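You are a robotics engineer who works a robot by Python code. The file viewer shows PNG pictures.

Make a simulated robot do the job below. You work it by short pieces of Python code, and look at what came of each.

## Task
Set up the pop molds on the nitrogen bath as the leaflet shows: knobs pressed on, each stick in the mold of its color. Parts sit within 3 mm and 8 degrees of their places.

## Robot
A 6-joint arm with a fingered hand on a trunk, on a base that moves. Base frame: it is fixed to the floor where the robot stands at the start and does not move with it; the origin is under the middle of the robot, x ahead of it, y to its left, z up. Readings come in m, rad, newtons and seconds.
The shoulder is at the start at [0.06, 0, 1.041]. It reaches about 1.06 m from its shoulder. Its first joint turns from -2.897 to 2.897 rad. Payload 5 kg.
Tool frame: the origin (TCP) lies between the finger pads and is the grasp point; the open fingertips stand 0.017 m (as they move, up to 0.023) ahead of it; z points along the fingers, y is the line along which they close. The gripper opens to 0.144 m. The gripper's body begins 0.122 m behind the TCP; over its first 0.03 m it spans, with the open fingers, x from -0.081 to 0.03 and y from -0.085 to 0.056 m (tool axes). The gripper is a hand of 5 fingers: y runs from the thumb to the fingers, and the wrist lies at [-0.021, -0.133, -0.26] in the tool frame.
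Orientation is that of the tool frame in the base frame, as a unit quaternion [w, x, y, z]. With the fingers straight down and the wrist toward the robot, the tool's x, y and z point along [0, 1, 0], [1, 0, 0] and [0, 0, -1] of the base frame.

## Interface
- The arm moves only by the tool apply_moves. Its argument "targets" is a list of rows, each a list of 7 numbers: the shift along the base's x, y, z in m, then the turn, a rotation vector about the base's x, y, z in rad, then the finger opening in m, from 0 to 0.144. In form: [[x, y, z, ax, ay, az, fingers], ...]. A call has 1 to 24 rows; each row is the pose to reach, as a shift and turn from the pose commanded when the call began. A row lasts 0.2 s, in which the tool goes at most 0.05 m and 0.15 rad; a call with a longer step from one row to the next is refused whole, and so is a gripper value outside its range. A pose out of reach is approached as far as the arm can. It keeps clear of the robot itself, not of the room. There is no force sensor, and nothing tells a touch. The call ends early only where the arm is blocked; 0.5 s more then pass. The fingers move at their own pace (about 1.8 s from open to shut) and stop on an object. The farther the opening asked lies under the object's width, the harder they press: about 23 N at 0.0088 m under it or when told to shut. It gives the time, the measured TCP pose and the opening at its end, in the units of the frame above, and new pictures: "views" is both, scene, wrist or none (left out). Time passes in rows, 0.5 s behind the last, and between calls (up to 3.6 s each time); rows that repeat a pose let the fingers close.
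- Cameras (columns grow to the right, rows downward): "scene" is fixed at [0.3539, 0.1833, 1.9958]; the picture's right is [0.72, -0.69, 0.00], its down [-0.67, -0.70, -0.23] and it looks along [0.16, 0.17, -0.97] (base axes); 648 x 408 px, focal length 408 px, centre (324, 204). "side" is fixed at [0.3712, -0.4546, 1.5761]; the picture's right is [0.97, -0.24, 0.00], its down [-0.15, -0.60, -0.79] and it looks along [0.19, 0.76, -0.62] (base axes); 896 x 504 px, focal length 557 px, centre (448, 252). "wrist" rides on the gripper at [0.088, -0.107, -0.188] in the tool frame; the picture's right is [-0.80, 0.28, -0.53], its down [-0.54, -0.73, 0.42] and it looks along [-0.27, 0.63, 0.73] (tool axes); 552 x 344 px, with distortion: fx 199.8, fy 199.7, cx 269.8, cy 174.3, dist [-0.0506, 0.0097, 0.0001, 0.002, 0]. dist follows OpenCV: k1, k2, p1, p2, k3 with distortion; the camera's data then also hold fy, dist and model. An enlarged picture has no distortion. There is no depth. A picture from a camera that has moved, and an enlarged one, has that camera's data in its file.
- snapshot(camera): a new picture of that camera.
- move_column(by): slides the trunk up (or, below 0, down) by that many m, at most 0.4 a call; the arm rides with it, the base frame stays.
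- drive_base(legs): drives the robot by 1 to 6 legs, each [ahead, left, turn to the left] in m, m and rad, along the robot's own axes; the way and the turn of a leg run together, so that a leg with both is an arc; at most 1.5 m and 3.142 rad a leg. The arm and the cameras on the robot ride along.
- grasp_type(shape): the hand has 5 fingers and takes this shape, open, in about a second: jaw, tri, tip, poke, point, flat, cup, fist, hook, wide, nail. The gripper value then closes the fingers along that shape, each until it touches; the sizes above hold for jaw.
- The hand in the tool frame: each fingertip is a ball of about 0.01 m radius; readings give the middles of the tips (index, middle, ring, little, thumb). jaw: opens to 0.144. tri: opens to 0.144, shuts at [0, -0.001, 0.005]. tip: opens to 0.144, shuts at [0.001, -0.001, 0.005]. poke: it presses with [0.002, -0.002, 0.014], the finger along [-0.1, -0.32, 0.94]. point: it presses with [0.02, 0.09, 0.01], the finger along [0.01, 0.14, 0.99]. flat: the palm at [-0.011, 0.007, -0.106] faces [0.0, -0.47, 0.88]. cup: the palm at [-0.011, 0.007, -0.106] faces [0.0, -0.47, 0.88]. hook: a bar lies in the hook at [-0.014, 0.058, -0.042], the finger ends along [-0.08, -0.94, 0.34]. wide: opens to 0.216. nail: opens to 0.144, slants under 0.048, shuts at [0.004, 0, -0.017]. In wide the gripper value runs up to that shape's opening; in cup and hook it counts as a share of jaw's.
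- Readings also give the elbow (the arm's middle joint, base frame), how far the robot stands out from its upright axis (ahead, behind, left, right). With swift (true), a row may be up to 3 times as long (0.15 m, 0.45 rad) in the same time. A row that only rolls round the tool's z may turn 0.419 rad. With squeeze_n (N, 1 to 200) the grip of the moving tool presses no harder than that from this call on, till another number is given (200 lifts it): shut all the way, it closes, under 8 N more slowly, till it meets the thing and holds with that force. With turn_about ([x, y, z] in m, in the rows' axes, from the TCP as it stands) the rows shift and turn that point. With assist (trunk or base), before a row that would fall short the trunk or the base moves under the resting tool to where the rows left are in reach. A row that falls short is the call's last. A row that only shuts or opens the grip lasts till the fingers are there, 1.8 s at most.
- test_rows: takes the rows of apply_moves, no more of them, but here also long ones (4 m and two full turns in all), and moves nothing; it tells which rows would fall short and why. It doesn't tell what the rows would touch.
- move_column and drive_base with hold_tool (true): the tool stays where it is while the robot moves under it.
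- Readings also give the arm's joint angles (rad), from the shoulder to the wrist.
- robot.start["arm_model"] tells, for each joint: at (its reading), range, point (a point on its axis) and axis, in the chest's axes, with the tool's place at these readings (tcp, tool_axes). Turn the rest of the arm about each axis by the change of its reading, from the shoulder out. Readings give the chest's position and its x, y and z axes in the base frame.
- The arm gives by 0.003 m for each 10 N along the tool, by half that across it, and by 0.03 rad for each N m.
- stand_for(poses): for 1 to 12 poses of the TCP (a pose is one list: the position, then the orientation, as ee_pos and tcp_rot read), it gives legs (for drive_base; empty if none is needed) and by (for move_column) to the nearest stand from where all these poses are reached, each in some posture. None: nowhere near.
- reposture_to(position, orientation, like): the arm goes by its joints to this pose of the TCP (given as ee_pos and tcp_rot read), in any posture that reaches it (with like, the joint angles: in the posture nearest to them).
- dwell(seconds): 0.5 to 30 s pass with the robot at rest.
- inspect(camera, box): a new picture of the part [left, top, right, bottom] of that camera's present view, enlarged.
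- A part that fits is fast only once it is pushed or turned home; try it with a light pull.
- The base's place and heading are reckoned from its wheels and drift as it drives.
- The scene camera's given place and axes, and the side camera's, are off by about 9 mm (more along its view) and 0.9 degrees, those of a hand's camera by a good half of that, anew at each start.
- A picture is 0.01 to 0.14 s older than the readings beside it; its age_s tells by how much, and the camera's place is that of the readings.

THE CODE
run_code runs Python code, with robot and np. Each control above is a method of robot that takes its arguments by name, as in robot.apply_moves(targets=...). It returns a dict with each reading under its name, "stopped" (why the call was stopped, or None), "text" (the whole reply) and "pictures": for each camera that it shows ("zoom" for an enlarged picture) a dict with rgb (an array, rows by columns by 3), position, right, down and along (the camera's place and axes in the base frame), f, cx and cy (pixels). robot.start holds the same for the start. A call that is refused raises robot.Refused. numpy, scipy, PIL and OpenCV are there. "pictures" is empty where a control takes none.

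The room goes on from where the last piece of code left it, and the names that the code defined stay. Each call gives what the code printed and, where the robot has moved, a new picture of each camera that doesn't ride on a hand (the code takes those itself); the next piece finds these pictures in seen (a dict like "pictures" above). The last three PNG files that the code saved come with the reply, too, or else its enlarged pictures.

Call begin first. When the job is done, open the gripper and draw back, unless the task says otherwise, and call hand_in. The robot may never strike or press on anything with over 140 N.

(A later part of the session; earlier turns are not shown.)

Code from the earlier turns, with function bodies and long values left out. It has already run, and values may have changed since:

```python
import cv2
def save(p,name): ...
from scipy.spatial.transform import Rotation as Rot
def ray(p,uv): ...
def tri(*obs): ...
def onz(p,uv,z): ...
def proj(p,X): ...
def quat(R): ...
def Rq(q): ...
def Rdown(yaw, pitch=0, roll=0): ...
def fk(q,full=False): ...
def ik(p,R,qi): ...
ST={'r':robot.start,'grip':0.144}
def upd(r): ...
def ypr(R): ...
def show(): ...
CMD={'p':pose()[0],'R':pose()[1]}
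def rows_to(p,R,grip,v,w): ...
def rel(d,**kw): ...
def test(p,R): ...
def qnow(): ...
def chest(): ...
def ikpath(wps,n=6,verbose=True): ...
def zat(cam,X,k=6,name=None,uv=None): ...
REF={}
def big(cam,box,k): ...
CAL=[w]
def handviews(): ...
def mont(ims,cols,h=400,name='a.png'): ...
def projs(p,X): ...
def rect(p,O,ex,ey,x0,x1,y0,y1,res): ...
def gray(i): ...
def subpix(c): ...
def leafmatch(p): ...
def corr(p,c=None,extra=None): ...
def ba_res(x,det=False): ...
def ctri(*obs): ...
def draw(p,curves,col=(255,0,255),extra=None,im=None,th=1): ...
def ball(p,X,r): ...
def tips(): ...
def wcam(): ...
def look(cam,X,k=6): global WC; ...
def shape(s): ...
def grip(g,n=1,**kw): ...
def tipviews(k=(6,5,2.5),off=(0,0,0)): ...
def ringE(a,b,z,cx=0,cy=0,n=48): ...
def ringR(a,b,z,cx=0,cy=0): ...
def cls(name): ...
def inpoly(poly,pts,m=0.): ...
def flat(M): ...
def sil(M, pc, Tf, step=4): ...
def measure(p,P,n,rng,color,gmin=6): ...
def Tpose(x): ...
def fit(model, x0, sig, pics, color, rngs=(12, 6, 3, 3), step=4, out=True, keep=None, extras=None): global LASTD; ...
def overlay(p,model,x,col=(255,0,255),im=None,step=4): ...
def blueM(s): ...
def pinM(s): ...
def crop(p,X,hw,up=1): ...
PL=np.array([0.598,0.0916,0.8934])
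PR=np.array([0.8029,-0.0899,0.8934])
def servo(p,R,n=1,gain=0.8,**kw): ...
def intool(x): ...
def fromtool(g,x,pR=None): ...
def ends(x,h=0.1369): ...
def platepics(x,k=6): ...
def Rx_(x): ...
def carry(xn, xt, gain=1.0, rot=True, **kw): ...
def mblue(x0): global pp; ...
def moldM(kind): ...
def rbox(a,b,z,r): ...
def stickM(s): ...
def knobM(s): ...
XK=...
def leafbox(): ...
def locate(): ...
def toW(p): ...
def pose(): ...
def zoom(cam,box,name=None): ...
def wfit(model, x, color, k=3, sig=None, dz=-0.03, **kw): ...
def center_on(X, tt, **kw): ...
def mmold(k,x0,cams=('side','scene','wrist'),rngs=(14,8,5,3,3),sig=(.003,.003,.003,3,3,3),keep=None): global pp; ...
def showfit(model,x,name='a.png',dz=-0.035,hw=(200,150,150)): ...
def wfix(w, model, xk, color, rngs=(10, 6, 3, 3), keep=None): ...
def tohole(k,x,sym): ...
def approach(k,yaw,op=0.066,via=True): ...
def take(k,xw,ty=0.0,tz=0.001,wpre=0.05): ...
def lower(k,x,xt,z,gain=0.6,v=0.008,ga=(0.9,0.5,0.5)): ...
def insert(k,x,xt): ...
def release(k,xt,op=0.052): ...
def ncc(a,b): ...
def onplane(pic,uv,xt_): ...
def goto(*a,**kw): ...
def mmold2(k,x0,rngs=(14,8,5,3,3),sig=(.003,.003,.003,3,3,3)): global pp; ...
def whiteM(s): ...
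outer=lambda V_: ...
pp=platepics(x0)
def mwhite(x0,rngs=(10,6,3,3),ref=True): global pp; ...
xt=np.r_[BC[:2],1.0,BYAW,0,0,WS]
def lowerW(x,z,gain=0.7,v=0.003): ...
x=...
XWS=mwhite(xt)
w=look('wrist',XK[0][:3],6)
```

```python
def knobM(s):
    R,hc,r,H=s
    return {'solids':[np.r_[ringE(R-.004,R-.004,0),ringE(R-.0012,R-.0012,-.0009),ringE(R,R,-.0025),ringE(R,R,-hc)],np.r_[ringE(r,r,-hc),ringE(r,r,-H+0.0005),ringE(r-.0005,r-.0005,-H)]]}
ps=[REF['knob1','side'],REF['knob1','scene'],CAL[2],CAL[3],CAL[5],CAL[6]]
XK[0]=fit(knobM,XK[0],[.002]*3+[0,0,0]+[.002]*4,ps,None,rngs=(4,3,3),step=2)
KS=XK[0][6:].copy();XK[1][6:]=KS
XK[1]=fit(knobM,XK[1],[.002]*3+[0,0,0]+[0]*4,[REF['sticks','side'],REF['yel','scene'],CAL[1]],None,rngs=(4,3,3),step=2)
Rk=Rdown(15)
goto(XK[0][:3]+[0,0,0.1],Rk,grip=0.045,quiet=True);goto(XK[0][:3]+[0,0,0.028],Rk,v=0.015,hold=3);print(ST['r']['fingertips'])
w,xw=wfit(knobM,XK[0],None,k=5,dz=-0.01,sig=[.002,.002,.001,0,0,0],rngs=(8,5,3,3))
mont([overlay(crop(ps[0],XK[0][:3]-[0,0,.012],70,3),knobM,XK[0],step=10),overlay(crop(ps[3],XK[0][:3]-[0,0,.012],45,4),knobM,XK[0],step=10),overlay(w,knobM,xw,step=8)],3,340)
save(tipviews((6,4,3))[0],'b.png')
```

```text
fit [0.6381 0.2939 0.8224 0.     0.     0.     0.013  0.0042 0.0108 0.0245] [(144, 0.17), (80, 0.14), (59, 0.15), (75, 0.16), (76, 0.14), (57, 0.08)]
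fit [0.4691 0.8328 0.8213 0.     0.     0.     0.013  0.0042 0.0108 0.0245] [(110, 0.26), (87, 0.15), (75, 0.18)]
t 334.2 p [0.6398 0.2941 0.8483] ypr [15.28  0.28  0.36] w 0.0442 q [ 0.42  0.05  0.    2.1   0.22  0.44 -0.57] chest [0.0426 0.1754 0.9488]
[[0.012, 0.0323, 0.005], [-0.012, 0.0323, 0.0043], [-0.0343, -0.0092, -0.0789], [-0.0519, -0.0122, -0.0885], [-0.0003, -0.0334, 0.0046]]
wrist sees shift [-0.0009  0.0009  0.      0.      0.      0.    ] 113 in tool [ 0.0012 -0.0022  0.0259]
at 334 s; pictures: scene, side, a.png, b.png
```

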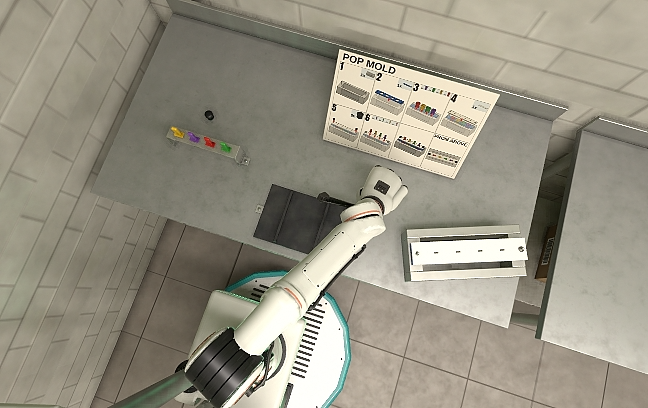

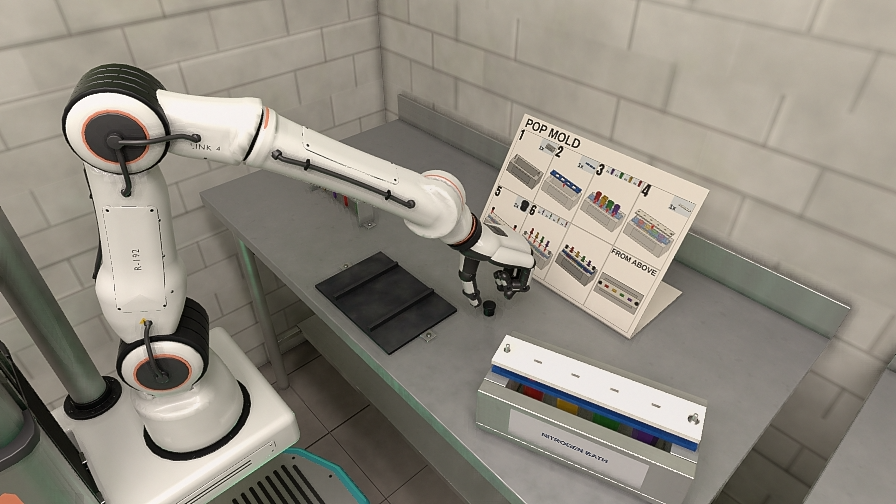

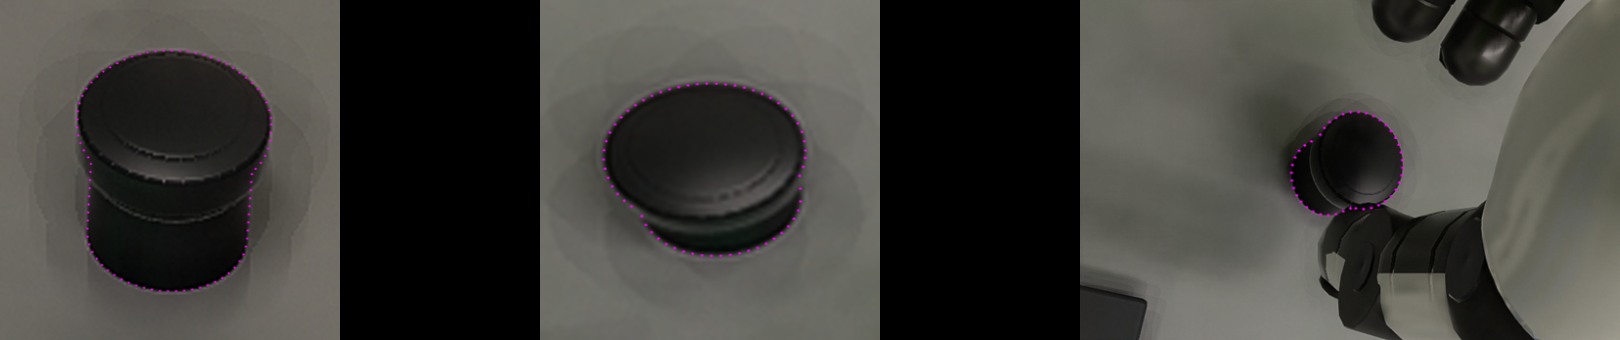

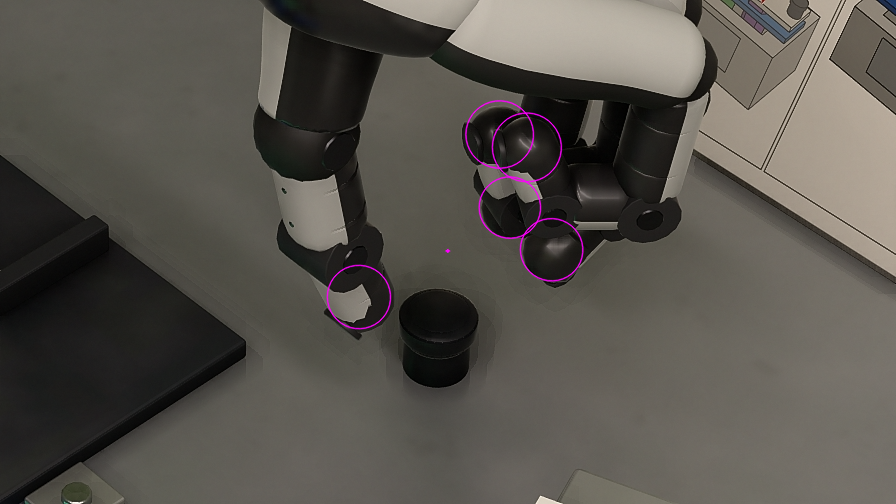

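```python
KS=np.array([0.0129,0.009,0.0108,0.0243])
for i in (0,1): XK[i][6:]=KS
low=lambda V_:V_[:,2]<-0.0095
def takeknob(i,xw):
    d=center_on((xw[:3]+XK[i][:3])/2,[0,0.0012,-0.0003]);print(d)
    rel([d[0]*0.7,d[1]*0.7,-0.006],v=0.006,quiet=True);rel([0,0,d[2]+0.006],v=0.005,hold=3)
    grip(0.032,1);grip(0.0,2,squeeze_n=14)
    rel([0,0,0.03],v=0.005,hold=3);print(ST['r']['fingertips'])
takeknob(0,xw)
p,R=pose();x0=XK[0].copy();x0[:3]=p+R@[0,0.0012,0]
pp=[look('side',x0[:3],6),look('wrist',x0[:3],6)]
x=fit(knobM,x0,[.002,.002,.002,0,3,3]+[0]*4,pp,'black',rngs=(12,8,5,3,3),step=2);print(intool(x))
save(overlay(crop(pp[0],x[:3]-[0,0,.012],120,2),knobM,x,step=10),'a.png');save(overlay(pp[1],knobM,x,step=8),'b.png')
```

```text
[-0.0033 -0.0001 -0.0262]
t 336.6 p [0.6365 0.2935 0.8231] ypr [15.28  0.28  0.36] w 0.0442 q [ 0.42  0.08  0.    2.13  0.3   0.37 -0.62] chest [0.0426 0.1754 0.9488]
w 0.0311 [[0.0115, 0.0266, 0.0056], [-0.0122, 0.0243, 0.0049], [-0.036, -0.0097, -0.0805], [-0.0512, -0.0108, -0.0912], [-0.0002, -0.0209, 0.0027]]
w 0.0165 [[0.0123, 0.0168, 0.006], [-0.0119, 0.0184, 0.0061], [-0.0356, -0.0087, -0.0889], [-0.0514, -0.0089, -0.0969], [-0.0003, -0.021, 0.0044]]
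t 341.4 p [0.637  0.2944 0.853 ] ypr [15.28  0.28  0.36] w 0.0165 q [ 0.42  0.04  0.    2.1   0.21  0.45 -0.56] chest [0.0426 0.1754 0.9488]
[[0.0123, 0.0168, 0.006], [-0.0119, 0.0184, 0.0061], [-0.0341, -0.0073, -0.0923], [-0.0523, -0.0063, -0.1007], [-0.0003, -0.021, 0.0044]]
fit [0.6387 0.2941 0.8532 0.     4.0764 1.9713 0.0129 0.009  0.0108 0.0243] [(60, 0.71), (90, 0.16)]
(array([-0.0007,  0.0015, -0.0002]), array([[-0.2632,  0.9637, -0.0455],
       [ 0.9626,  0.2655,  0.0546],
       [ 0.0648, -0.0295, -0.9975]]))
at 341 s; pictures: scene, side, a.png, b.png
```

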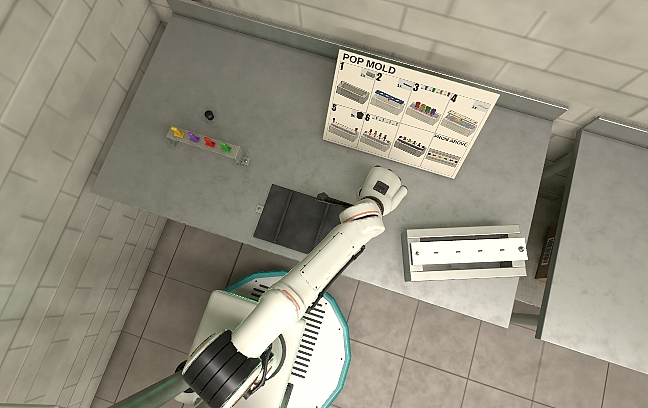

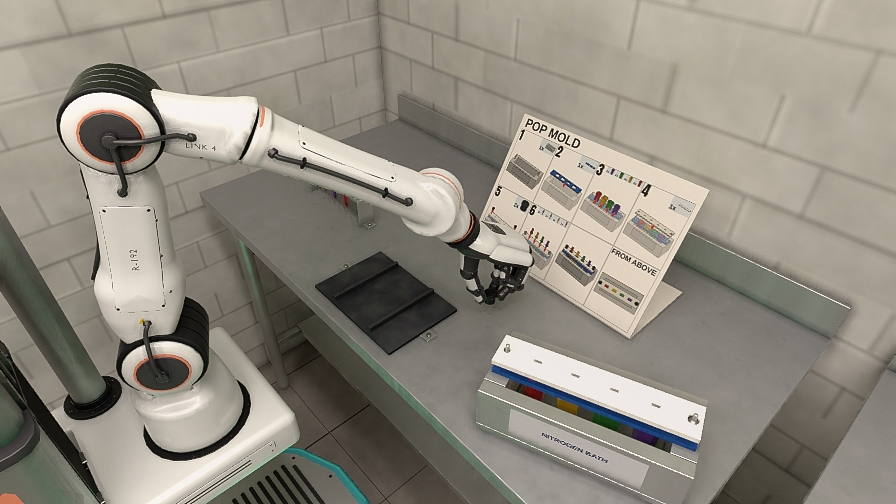

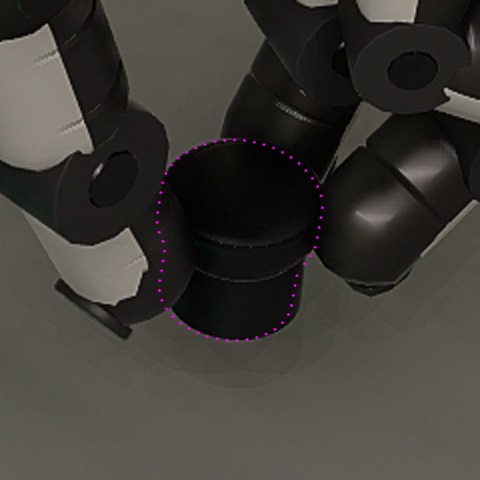

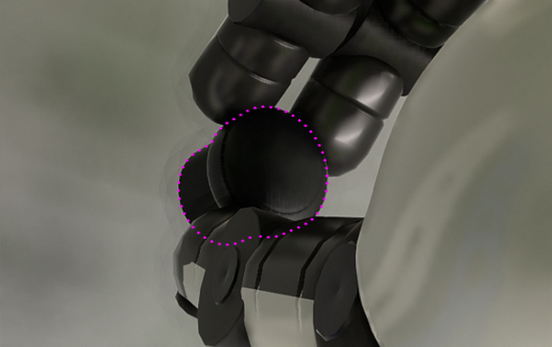

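```python
PT_={'L':np.r_[PL[:2],0.933],'R':np.r_[PR[:2],0.9332]}
def wfixW(w):
    w.pop('extra',None);xk=XWS
    xs=fit(whiteM,xk,[.001]*3+[.15,.15,.15]+[0]*9,[w],None,rngs=(8,5,3,3),out=False,keep=outer)
    Re=Rx_(xk)@Rx_(xs).T;t=xk[:3]-w['tp']-Re@(xs[:3]-w['tp']);w['extra']=np.r_[t,Rot.from_matrix(Re).as_rotvec()];return w
def mknob(x0,P,sa=2,cams=('side','scene','wrist')):
    global pp
    pp=[look(c,x0[:3]-[0,0,0.015],6 if c!='wrist' else 5) for c in cams]
    if 'wrist' in cams:
        w2=wfixW(look('wrist',x0[:3]-[0,0,0.015],2));pp[-1]['extra']=w2['extra']
    x=fit(knobM,x0,[.002,.002,.002,0,sa,sa]+[0]*4,pp,'black',rngs=(12,8,5,3,3),step=2,out=False)
    print('bottom err',Tpose(x)(np.array([0,0,-KS[3]]))-P,'top',x[:3]-P,'tilt',x[4:6],[len(d[0]) for d in LASTD],pp[-1].get('extra'));return x
def showknob(x):
    mont([overlay(crop(p,x[:3]-[0,0,0.015],{'side':110,'scene':70,'wrist':130}[p['cam']],2),knobM,x,(0,255,255),step=14) for p in pp],3,440)
x[4:6]=0;x[:3]=p+R@[0,0.0012,0];g=intool(x)
rel([0,0,0.15],quiet=True)
P=PT_['L'];xt=np.r_[P[:2],1.0,0,0,0,KS];carry(fromtool(g,x),xt,quiet=True)
xt[2]=P[2]+KS[3]+0.005;carry(fromtool(g,x),xt,v=0.012,hold=3)
x=mknob(fromtool(g,x),P);showknob(x)
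```

```text
t 347.0 p [0.5977 0.0915 0.962 ] ypr [15.28  0.09  0.5 ] w 0.0159 q [ 0.92 -0.08  0.    1.94  0.29  0.98 -1.24] chest [0.0424 0.175  0.9488]
bottom err [-0.0008  0.0004  0.0062] top [0.0019 0.     0.0303] tilt [6.5151 0.7734] [90, 8, 65] [ 0.0005 -0.0005  0.0016  0.0121  0.0115  0.0142]
at 347 s; pictures: scene, side, a.png
```

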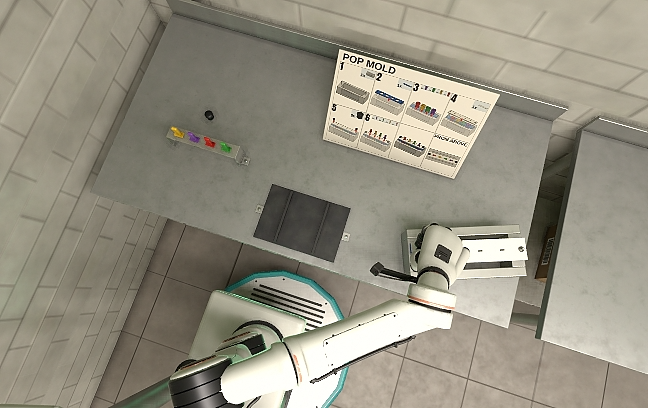

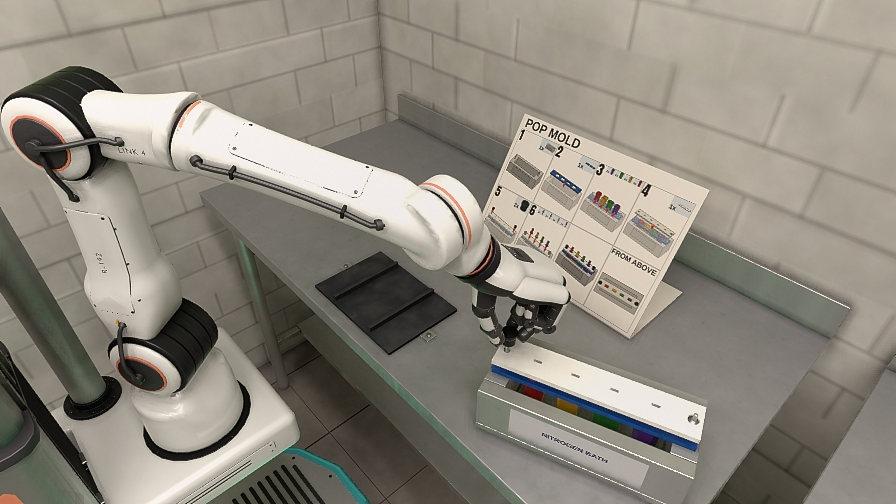

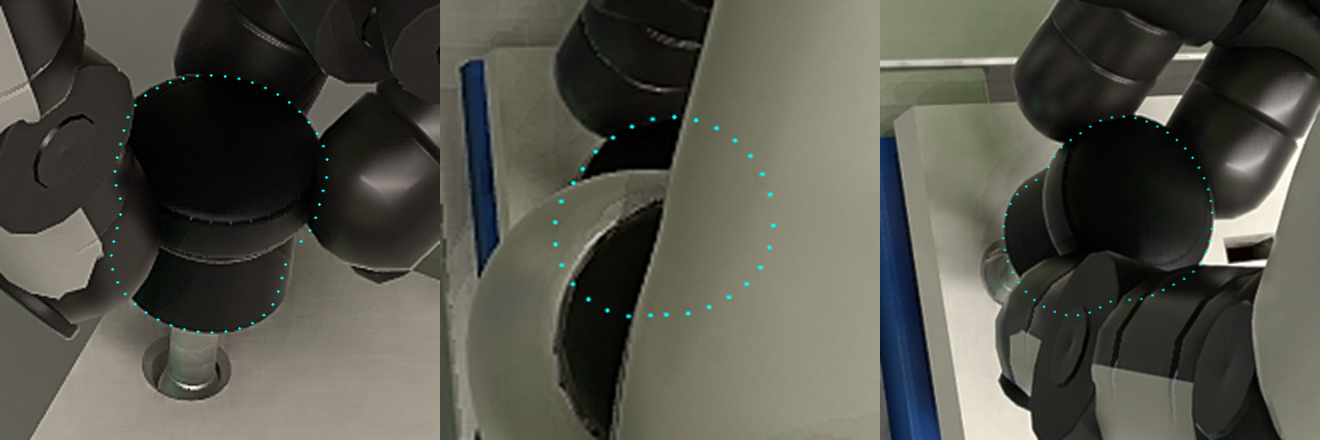

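```python
w2=look('wrist',x[:3]-[0,0,0.015],2.5)
def whiteCurves(xw):
    T=Tpose(xw);cl=lambda r:np.r_[r,r[:1]]
    cs=[cl(ringR(.1498,.029,0)),cl(ringR(.1498,.029,-.008)),cl(ringE(.0059,.0059,0,-.1369)),cl(ringE(.0082,.0082,0,.1369))]+[cl(ringR(.0067,.0028,0,s*0.058)) for s in(-1.5,-.5,.5,1.5)]
    return [T(c) for c in cs]
im=crop(w2,x[:3],170,2);save(draw(im,whiteCurves(XWS)),'a.png')
g=intool(x)
goto(R=Rdown(42),hold=3)
p,R=pose();x0=x.copy();x0[:3]=p+R@[0,0.0012,0];x0[4:6]=0
x=mknob(x0,P,cams=('side','scene'));mont([overlay(crop(p,x[:3]-[0,0,0.015],{'side':110,'scene':70,'wrist':130}[p['cam']],2),knobM,x,(0,255,255),step=14) for p in pp],2,440,'b.png')
```

```text
t 348.9 p [0.5975 0.0912 0.9629] ypr [42.    0.08  0.47] w 0.0159 q [ 0.98  0.08  0.    1.77  0.29  1.35 -1.84] chest [0.0435 0.1754 0.9496]
bottom err [0.0028 0.0028 0.0023] top [0.0024 0.0061 0.0264] tilt [-0.9953 -7.8395] [35, 28] None
at 349 s; pictures: scene, side, a.png, b.png
```

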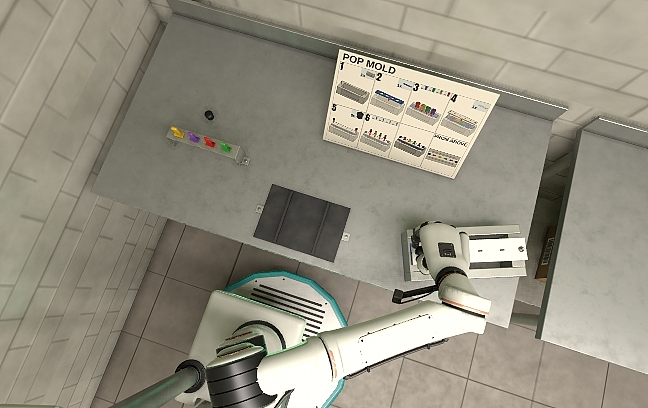

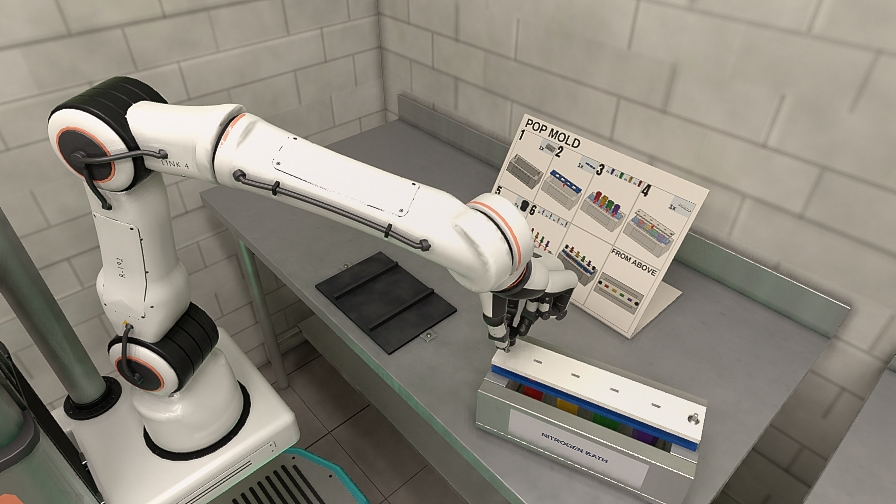

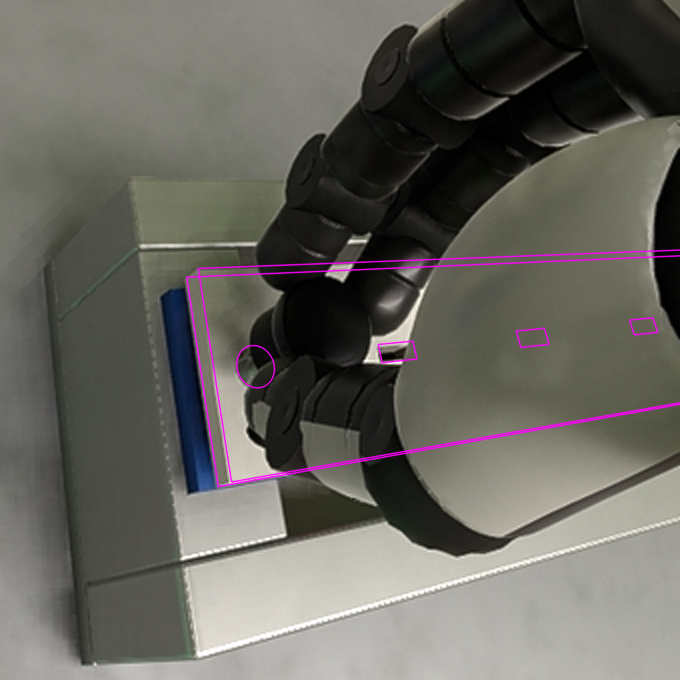

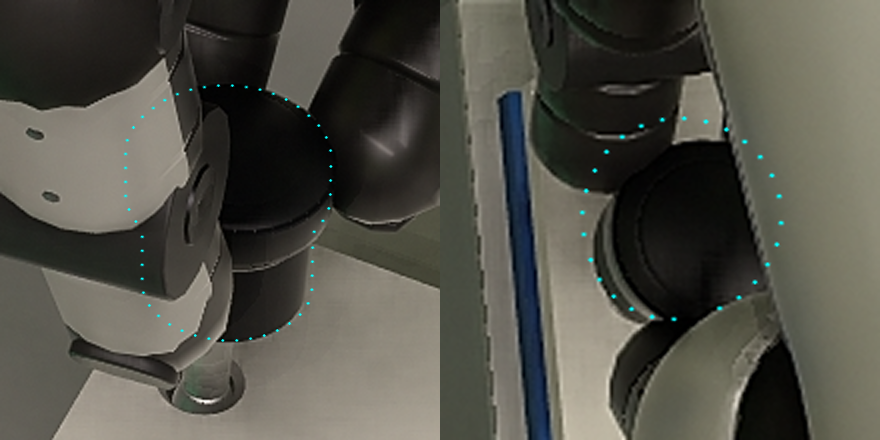

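```python
def thumbmask(pic,P2,tipT=None):
    p,R=pic['tp'],pic['tR'];pc=corr(pic,extra=pic.get('extra'));t=np.array(pic.get('thumb',ST['r']['fingertips'][4]))
    ch=[(t,0.0115),(t+[0,-0.006,0.008],0.008),(t+[0,-0.017,-0.025],0.0145),(t+[0,-0.028,-0.065],0.0145),(t+[0,-0.035,-0.10],0.022)];ok=np.ones(len(P2),bool)
    for (a,ra),(b,rb) in [(ch[0],ch[1]),(ch[0],ch[2]),(ch[2],ch[3]),(ch[3],ch[4])]:
        for s in np.linspace(0,1,8):
            X=p+R@(a+(b-a)*s);r=(ra+(rb-ra)*s)*pc['f']/((X-pc['position'])@pc['along']);ok&=np.linalg.norm(P2-projs(pc,X),axis=1)>r
    return ok
_measure=measure
MASK={'on':False}
def measure(p,P,n,rng,color,gmin=6):
    Q,ok=_measure(p,P,n,rng,color,gmin)
    if MASK['on'] and 'tp' in p and len(P): ok&=thumbmask(p,P)
    return Q,ok
def mknob(x0,P,sa=1.5,cams=('side','scene'),new=True,mask=True):
    global pp
    if new: pp=[look(c,x0[:3]-[0,0,0.015],6 if c!='wrist' else 5) for c in cams]
    MASK['on']=mask
    x=fit(knobM,x0,[.001,.001,.001,0,0,0]+[0]*4,pp,None,rngs=(8,6,4),step=2,out=False)
    x=fit(knobM,x,[.001,.001,.001,0,sa,sa]+[0]*4,pp,None,rngs=(4,3,3),step=2,out=False);MASK['on']=False
    print('bottom err',Tpose(x)(np.array([0,0,-KS[3]]))-P,'top',x[:3]-P,'tilt',x[4:6],[len(d[0]) for d in LASTD]);return x
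def showknob(x,name='a.png'):
    ims=[]
    for p,d in zip(pp,LASTD):
        im=p['rgb'].copy();q=dict(p);q['rgb']=(255*(im/255.)**0.6).astype(np.uint8)
        c=crop(q,x[:3]-[0,0,0.015],{'side':100,'scene':60,'wrist':110}[p['cam']],4);o=overlay(c,knobM,x,(0,255,255),step=16)
        for u,v in d[4]: cv2.circle(o,(int((u-p['cx'])*4+c['cx']),int((v-p['cy'])*4+c['cy'])),1,(255,0,0),-1)
        ims.append(o)
    mont(ims,len(ims),480,name)
x=mknob(x0,P,new=False);showknob(x)
```

```text
bottom err [0.0006 0.0006 0.006 ] top [0.0015 0.0019 0.0302] tilt [ 2.1177 -3.0679] [105, 80]
at 349 s; pictures: a.png
```

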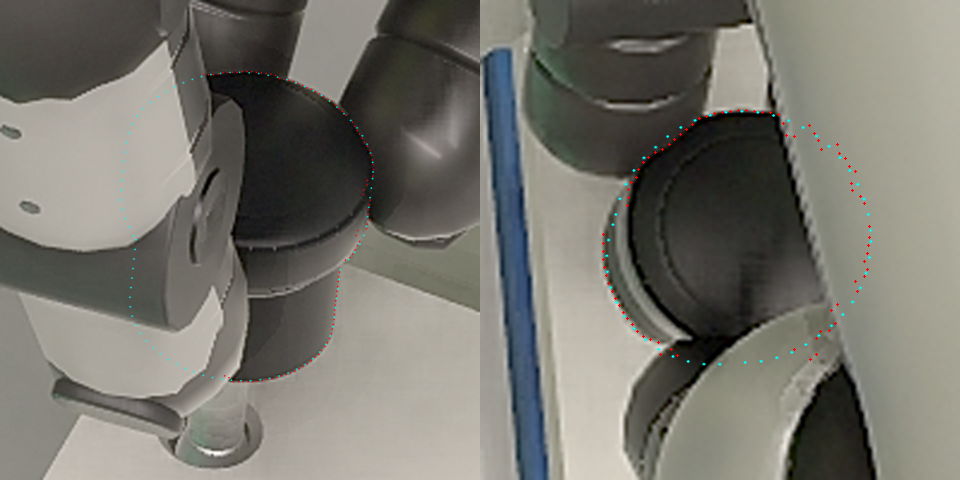

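```python
xt=np.r_[P[:2],P[2]+KS[3]+0.0015,0,0,0,KS];carry(x,xt,gain=0.85,v=0.003,hold=3)
x=mknob(xt,P);showknob(x)
```

```text
t 350.0 p [0.5984 0.0901 0.9596] ypr [42.04 -2.96  0.68] w 0.0159 q [ 1.01  0.08  0.    1.8   0.36  1.35 -1.91] chest [0.0435 0.1754 0.9496]
bottom err [ 0.0008 -0.0012  0.0029] top [ 0.0009 -0.0004  0.0271] tilt [ 0.4093 -2.0657] [106, 53]
at 350 s; pictures: scene, side, a.png
```

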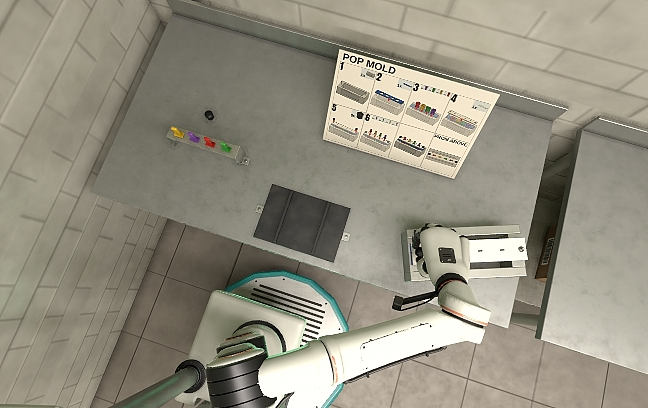

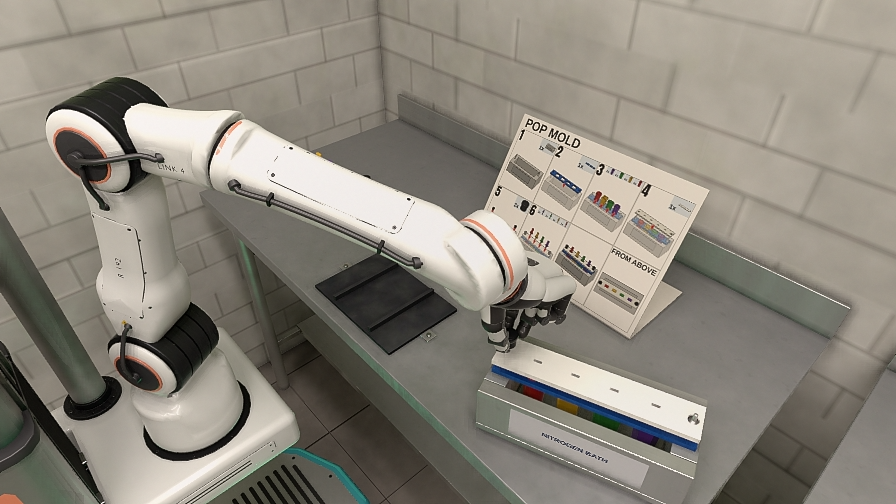

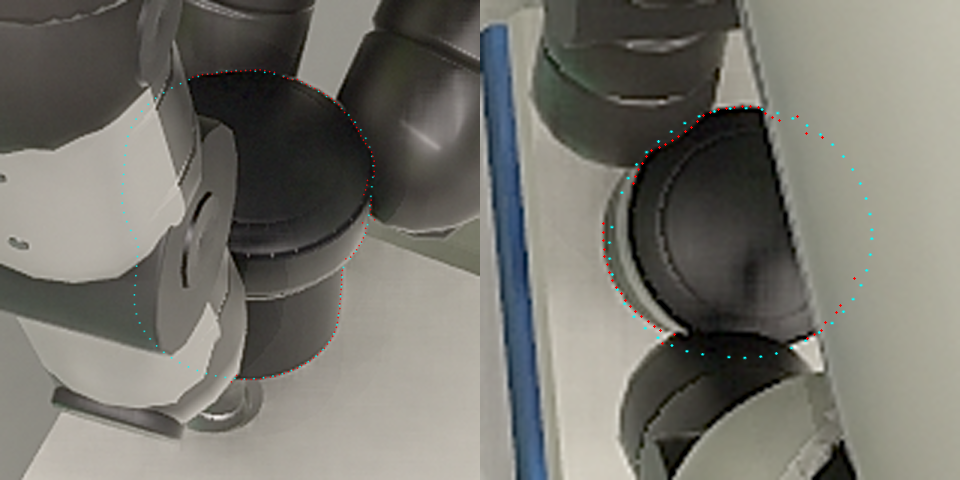

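```python
rel([-0.0006,0.0006,-0.001],v=0.002,hold=3);x0=x.copy();x0[:3]+=[-0.0006,0.0006,-0.001];x=mknob(x0,P)
e=(Tpose(x)(np.array([0,0,-0.016]))-P)[:2]
if np.abs(e).max()<0.001:
    rel([-e[0]*0.5,-e[1]*0.5,-0.007],v=0.0015,hold=3);x0=x.copy();x0[2]-=0.007;x=mknob(x0,P);print(ST['r']['fingertips'])
showknob(x)
```

```text
t 350.9 p [0.5958 0.0899 0.9586] ypr [42.04 -2.96  0.68] w 0.0159 q [ 1.01  0.08  0.    1.81  0.36  1.35 -1.91] chest [0.0435 0.1754 0.9496]
bottom err [-0.0003 -0.0014  0.0016] top [-0.0005  0.      0.0259] tilt [-0.467  -3.3066] [107, 58]
t 352.7 p [0.5951 0.0909 0.9509] ypr [41.93 -2.81  0.74] w 0.0158 q [ 1.01  0.08  0.    1.82  0.37  1.33 -1.91] chest [0.0433 0.1752 0.9496]
bottom err [-0.0008 -0.0012 -0.0054] top [-0.0004  0.      0.0189] tilt [ 0.8534 -2.8013] [111, 58]
[[0.0125, 0.0159, 0.0057], [-0.0128, 0.0174, 0.0047], [-0.036, -0.0053, -0.0928], [-0.0534, -0.007, -0.1001], [0.0005, -0.02, 0.0038]]
at 353 s; pictures: scene, side, a.png
```

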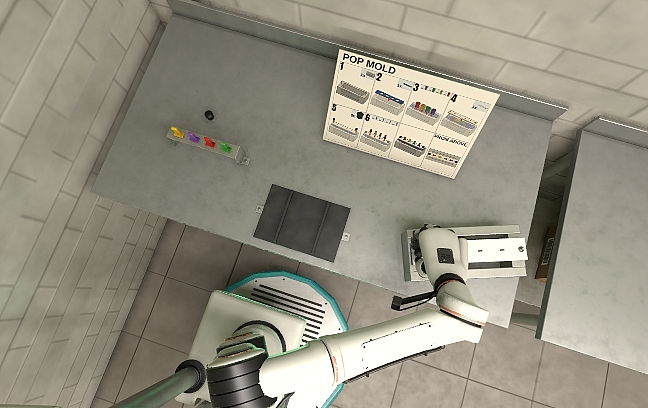

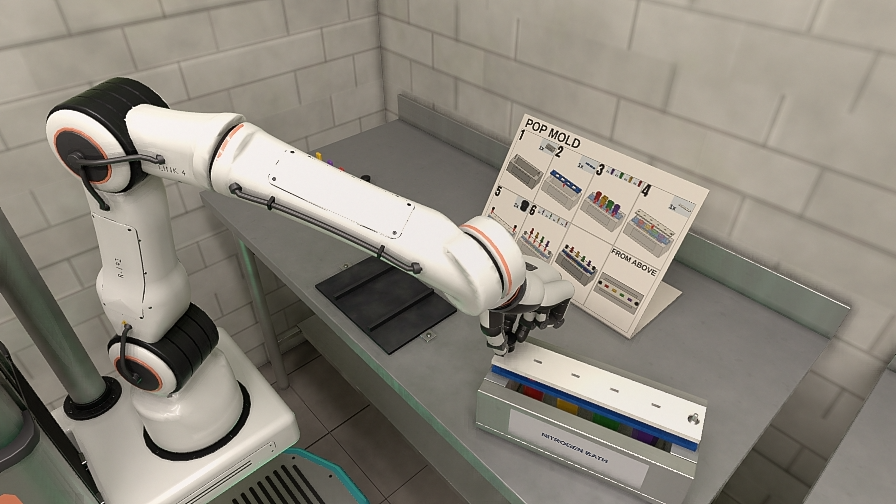

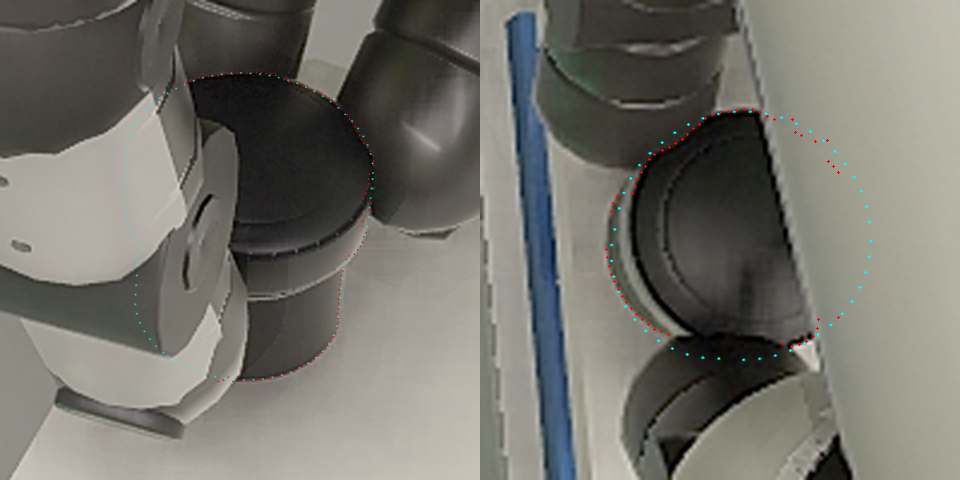

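```python
rel([0.0003,0.0003,-0.006],v=0.0015,hold=3);x0=x.copy();x0[2]-=0.005;x=mknob(x0,P);print(ST['r']['fingertips'],CMD['p'])
showknob(x)
```

```text
t 354.4 p [0.5952 0.0914 0.9457] ypr [41.94 -2.85  0.64] w 0.0152 q [ 1.01  0.08  0.    1.83  0.38  1.32 -1.92] chest [0.0434 0.1753 0.9496]
bottom err [-0.0009 -0.0015 -0.0104] top [-0.0007 -0.0004  0.0139] tilt [ 0.5086 -2.6072] [106, 45]
[[0.0129, 0.0153, 0.006], [-0.0128, 0.0174, 0.0047], [-0.036, -0.0053, -0.0928], [-0.0534, -0.007, -0.1001], [-0.0012, -0.0196, 0.0035]] [0.5951 0.0913 0.9454]
at 354 s; pictures: scene, side, a.png
```

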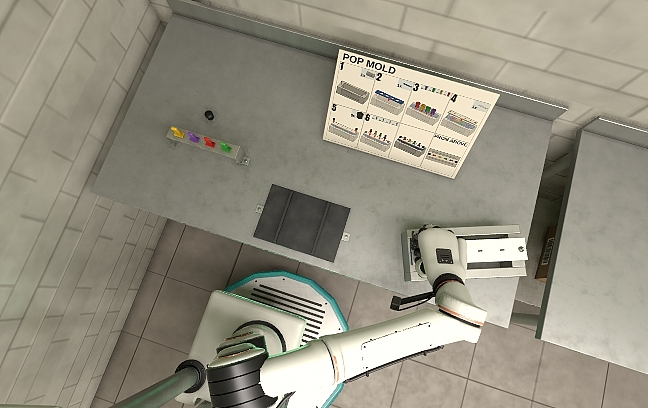

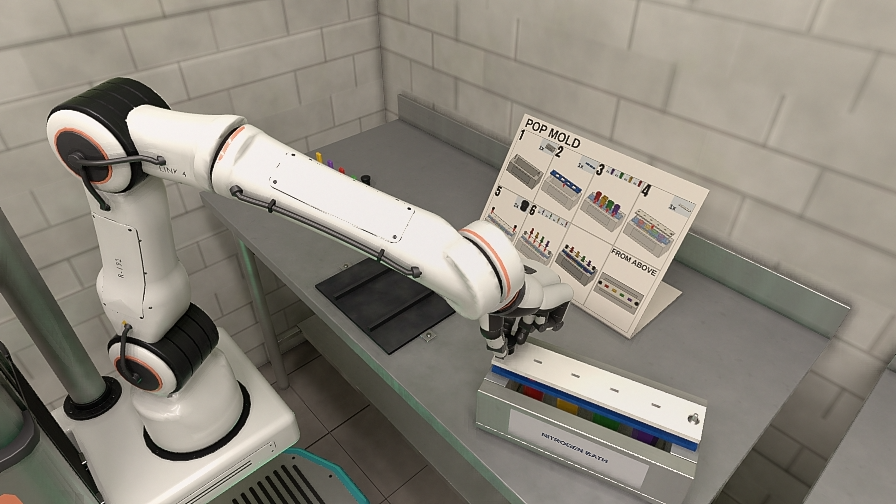

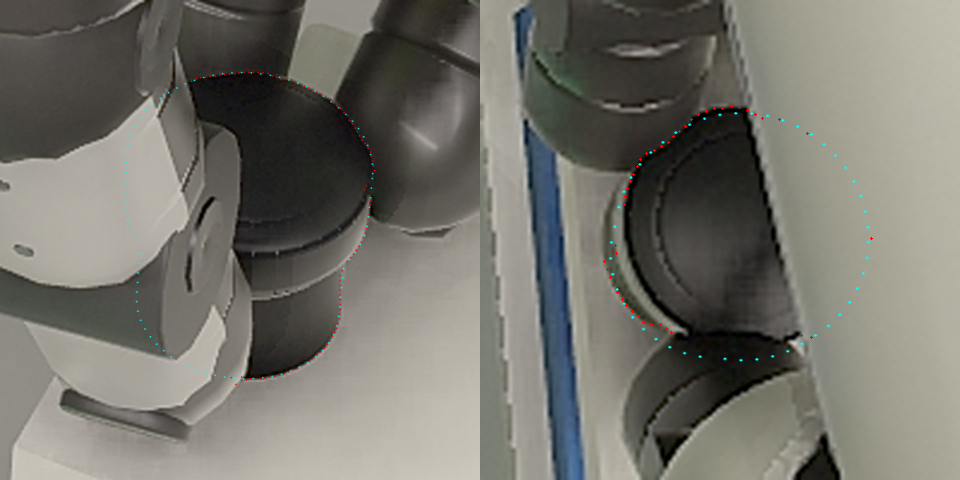

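```python
rel([0.0002,0.0003,-0.003],v=0.001,hold=3);print(ST['r']['fingertips'],CMD['p'])
rel([0,0,0.001],quiet=True)
grip(0.045,2);rel([0,0,0.03],v=0.008,quiet=True)
goto([0.68,0.02,1.03],Rdown(48),hold=2)
x0=np.r_[P[:2],0.9213+KS[3],0,0,0,KS];x=mknob(x0,P,cams=('side','scene'),mask=False);showknob(x);print('gap',x[2]-KS[3]-XWS[2]);XKL=x
```

```text
t 355.9 p [0.5956 0.0913 0.9455] ypr [41.94 -2.9   0.53] w 0.0156 q [ 1.01  0.08  0.    1.83  0.38  1.31 -1.92] chest [0.043  0.1752 0.9497]
[[0.0121, 0.0167, 0.0059], [-0.0128, 0.0174, 0.0047], [-0.036, -0.0053, -0.0928], [-0.0534, -0.007, -0.1001], [-0.0012, -0.0196, 0.0035]] [0.5953 0.0916 0.9424]
w 0.0436 [[0.013, 0.0322, 0.0061], [-0.0127, 0.033, 0.0057], [-0.0362, -0.0105, -0.0792], [-0.0526, -0.0121, -0.0882], [0.0001, -0.0337, 0.0043]]
t 361.7 p [0.6813 0.0199 1.0305] ypr [47.81  0.    0.  ] w 0.0436 q [ 1.03  0.42  0.    1.16  0.11  1.73 -1.94] chest [0.0438 0.1751 0.9496]
bottom err [-0.0008 -0.0015 -0.0107] top [-0.      0.0002  0.0135] tilt [ 1.8028 -4.0036] [186, 93]
gap 0.0008959102704887423
at 362 s; pictures: scene, side, a.png
```

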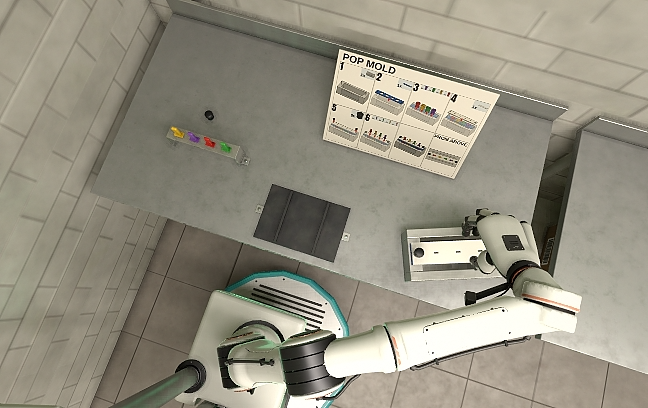

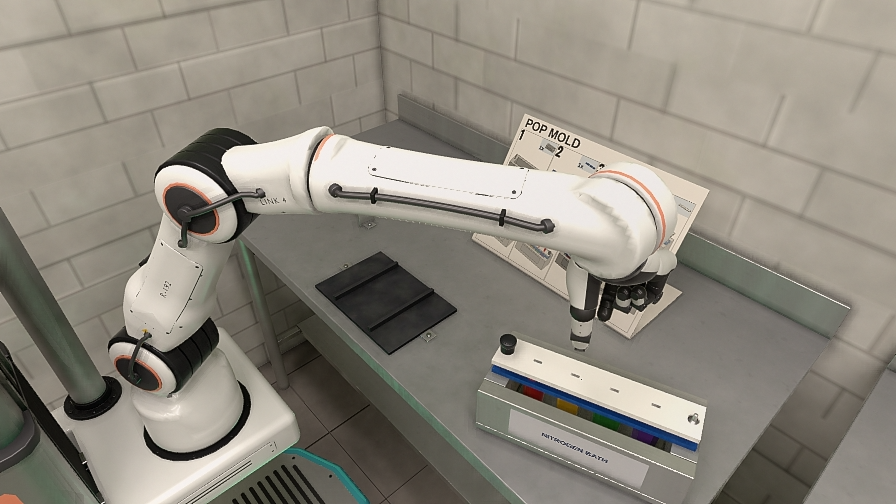

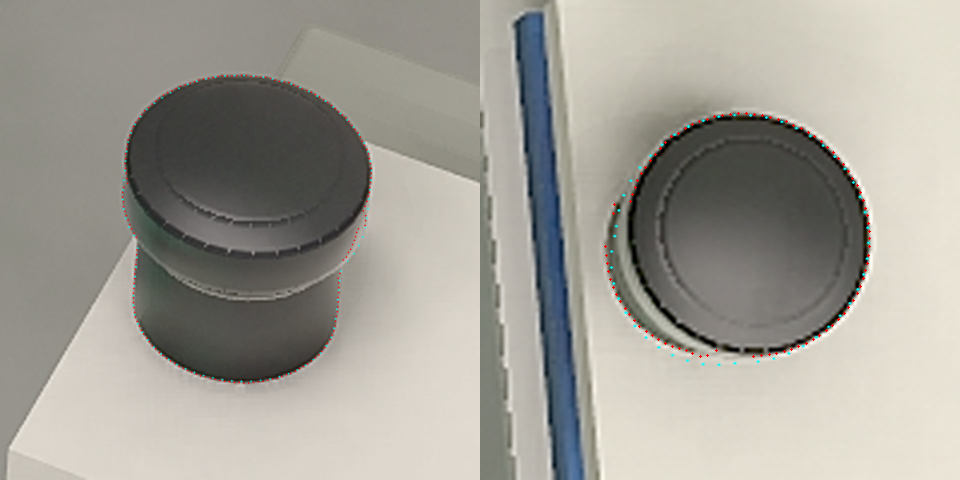

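```python
goto([0.56,0.3,1.0],Rdown(30),quiet=True)
upd(robot.move_column(by=0.19));show();CMD['p'],CMD['R']=pose()
Rk=Rdown(32)
goto([0.5,0.65,1.08],Rk,quiet=True,v=0.04);goto(XK[1][:3]+[0,0,0.16],Rk,quiet=True);goto(XK[1][:3]+[0,0,0.028],Rk,v=0.015,hold=3);print(ST['r']['fingertips'])
w,xw=wfit(knobM,XK[1],None,k=5,dz=-0.01,sig=[.002,.002,.001,0,0,0],rngs=(12,8,5,3,3))
save(overlay(w,knobM,xw,step=8),'a.png');save(tipviews((5,4,3),off=(0,-0.03,-0.04))[0],'b.png')
```

```text
t 368.1 p [0.5603 0.3008 1.1905] ypr [30.16  0.33  0.34] w 0.0436 q [ 0.47 -0.25  0.    2.    0.14  0.99 -0.95] chest [0.0431 0.1747 1.1347]
t 375.8 p [0.4684 0.8318 0.8485] ypr [31.75  0.03 -0.41] w 0.0438 q [-0.61  0.77  0.    1.56 -1.06  0.47  1.23] chest [0.0426 0.1777 1.1352]
[[0.013, 0.0322, 0.0061], [-0.0122, 0.0333, 0.006], [-0.0362, -0.0105, -0.0792], [-0.0512, -0.0116, -0.0878], [0.0001, -0.0337, 0.0043]]
wrist sees shift [-0.0033  0.0019  0.0022  0.      0.      0.    ] 112 in tool [ 0.004  -0.0007  0.025 ]
at 376 s; pictures: scene, side, a.png, b.png
```

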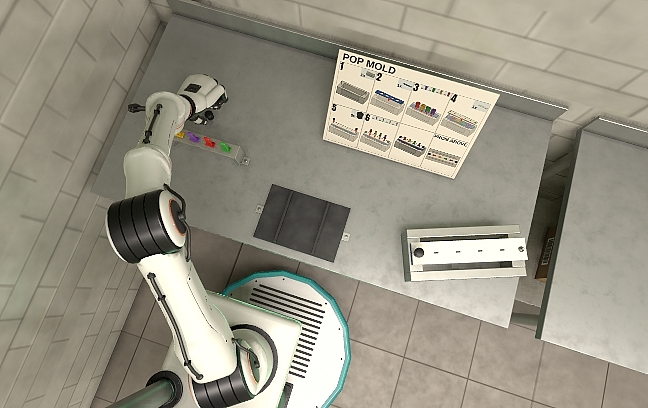

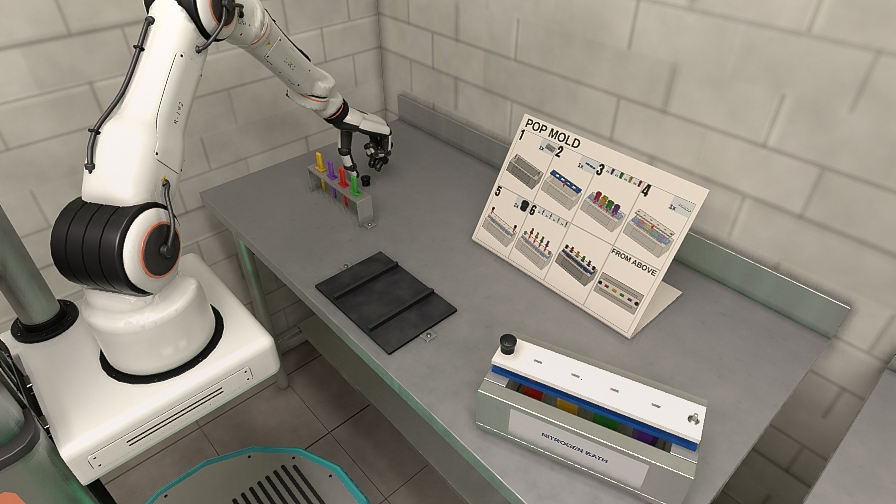

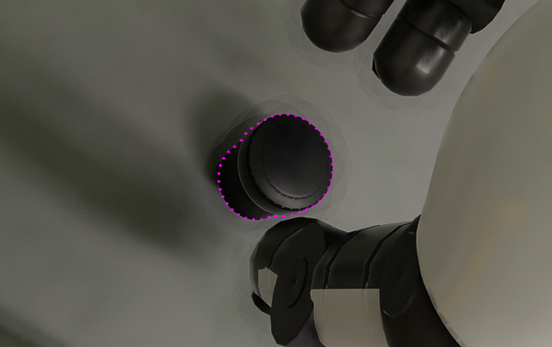

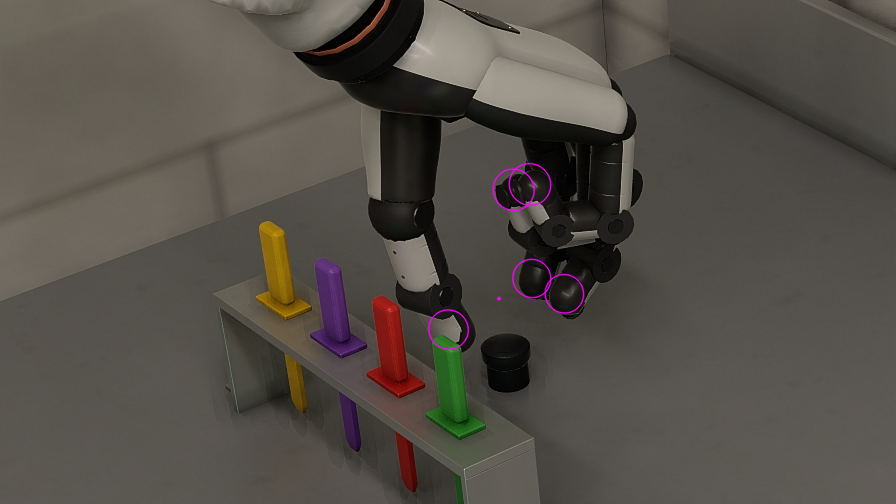

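```python
d=center_on(xw[:3]*0.8+XK[1][:3]*0.2,[0,0.0012,0.0]);rel([d[0]*0.85,d[1]*0.85,-0.004],v=0.004,hold=3)
w,xw=wfit(knobM,xw,None,k=5,dz=-0.01,sig=[.002,.002,.001,0,0,0],rngs=(12,8,5,3,3))
d=center_on(xw[:3]*0.8+XK[1][:3]*0.2,[0,0.0012,-0.0003]);print(d)
rel([d[0]*0.6,d[1]*0.6,d[2]],v=0.005,hold=3)
grip(0.032,1);grip(0.0,2,squeeze_n=14)
rel([0,0,0.02],v=0.005,hold=3);print(ST['r']['fingertips'])
p,R=pose();x0=XK[1].copy();x0[:3]=p+R@[0,0.0012,0]
save(look('side',x0[:3],6),'a.png');save(look('wrist',x0[:3],6),'b.png')
```

```text
t 376.9 p [0.4673 0.8347 0.8455] ypr [31.75  0.03 -0.41] w 0.0438 q [-0.61  0.78  0.    1.55 -1.07  0.47  1.25] chest [0.0427 0.1777 1.1352]
wrist sees shift [ 0.0007 -0.0004  0.0009  0.      0.      0.    ] 114 in tool [ 0.0002 -0.0008  0.0211]
[-0.0012 -0.0013 -0.022 ]
t 378.6 p [0.4658 0.8344 0.8231] ypr [31.75  0.03 -0.41] w 0.0438 q [-0.62  0.81  0.    1.55 -1.14  0.44  1.33] chest [0.0427 0.1777 1.1352]
w 0.0315 [[0.012, 0.0251, 0.0066], [-0.0125, 0.0262, 0.0043], [-0.0347, -0.0103, -0.0789], [-0.0518, -0.0114, -0.0884], [-0.0002, -0.026, 0.0036]]
w 0.0185 [[0.0121, 0.0168, 0.0049], [-0.0129, 0.0199, 0.0046], [-0.0341, -0.0098, -0.0833], [-0.0507, -0.0109, -0.0928], [0.0006, -0.0179, 0.0032]]
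t 382.5 p [0.466  0.8335 0.8429] ypr [31.75  0.03 -0.41] w 0.0161 q [-0.62  0.78  0.    1.56 -1.08  0.46  1.26] chest [0.0426 0.1777 1.1352]
[[0.012, 0.0149, 0.0046], [-0.0117, 0.0203, 0.0048], [-0.0356, -0.0061, -0.0924], [-0.0534, -0.008, -0.1013], [0.0002, -0.0181, 0.0038]]
at 382 s; pictures: scene, side, a.png, b.png
```

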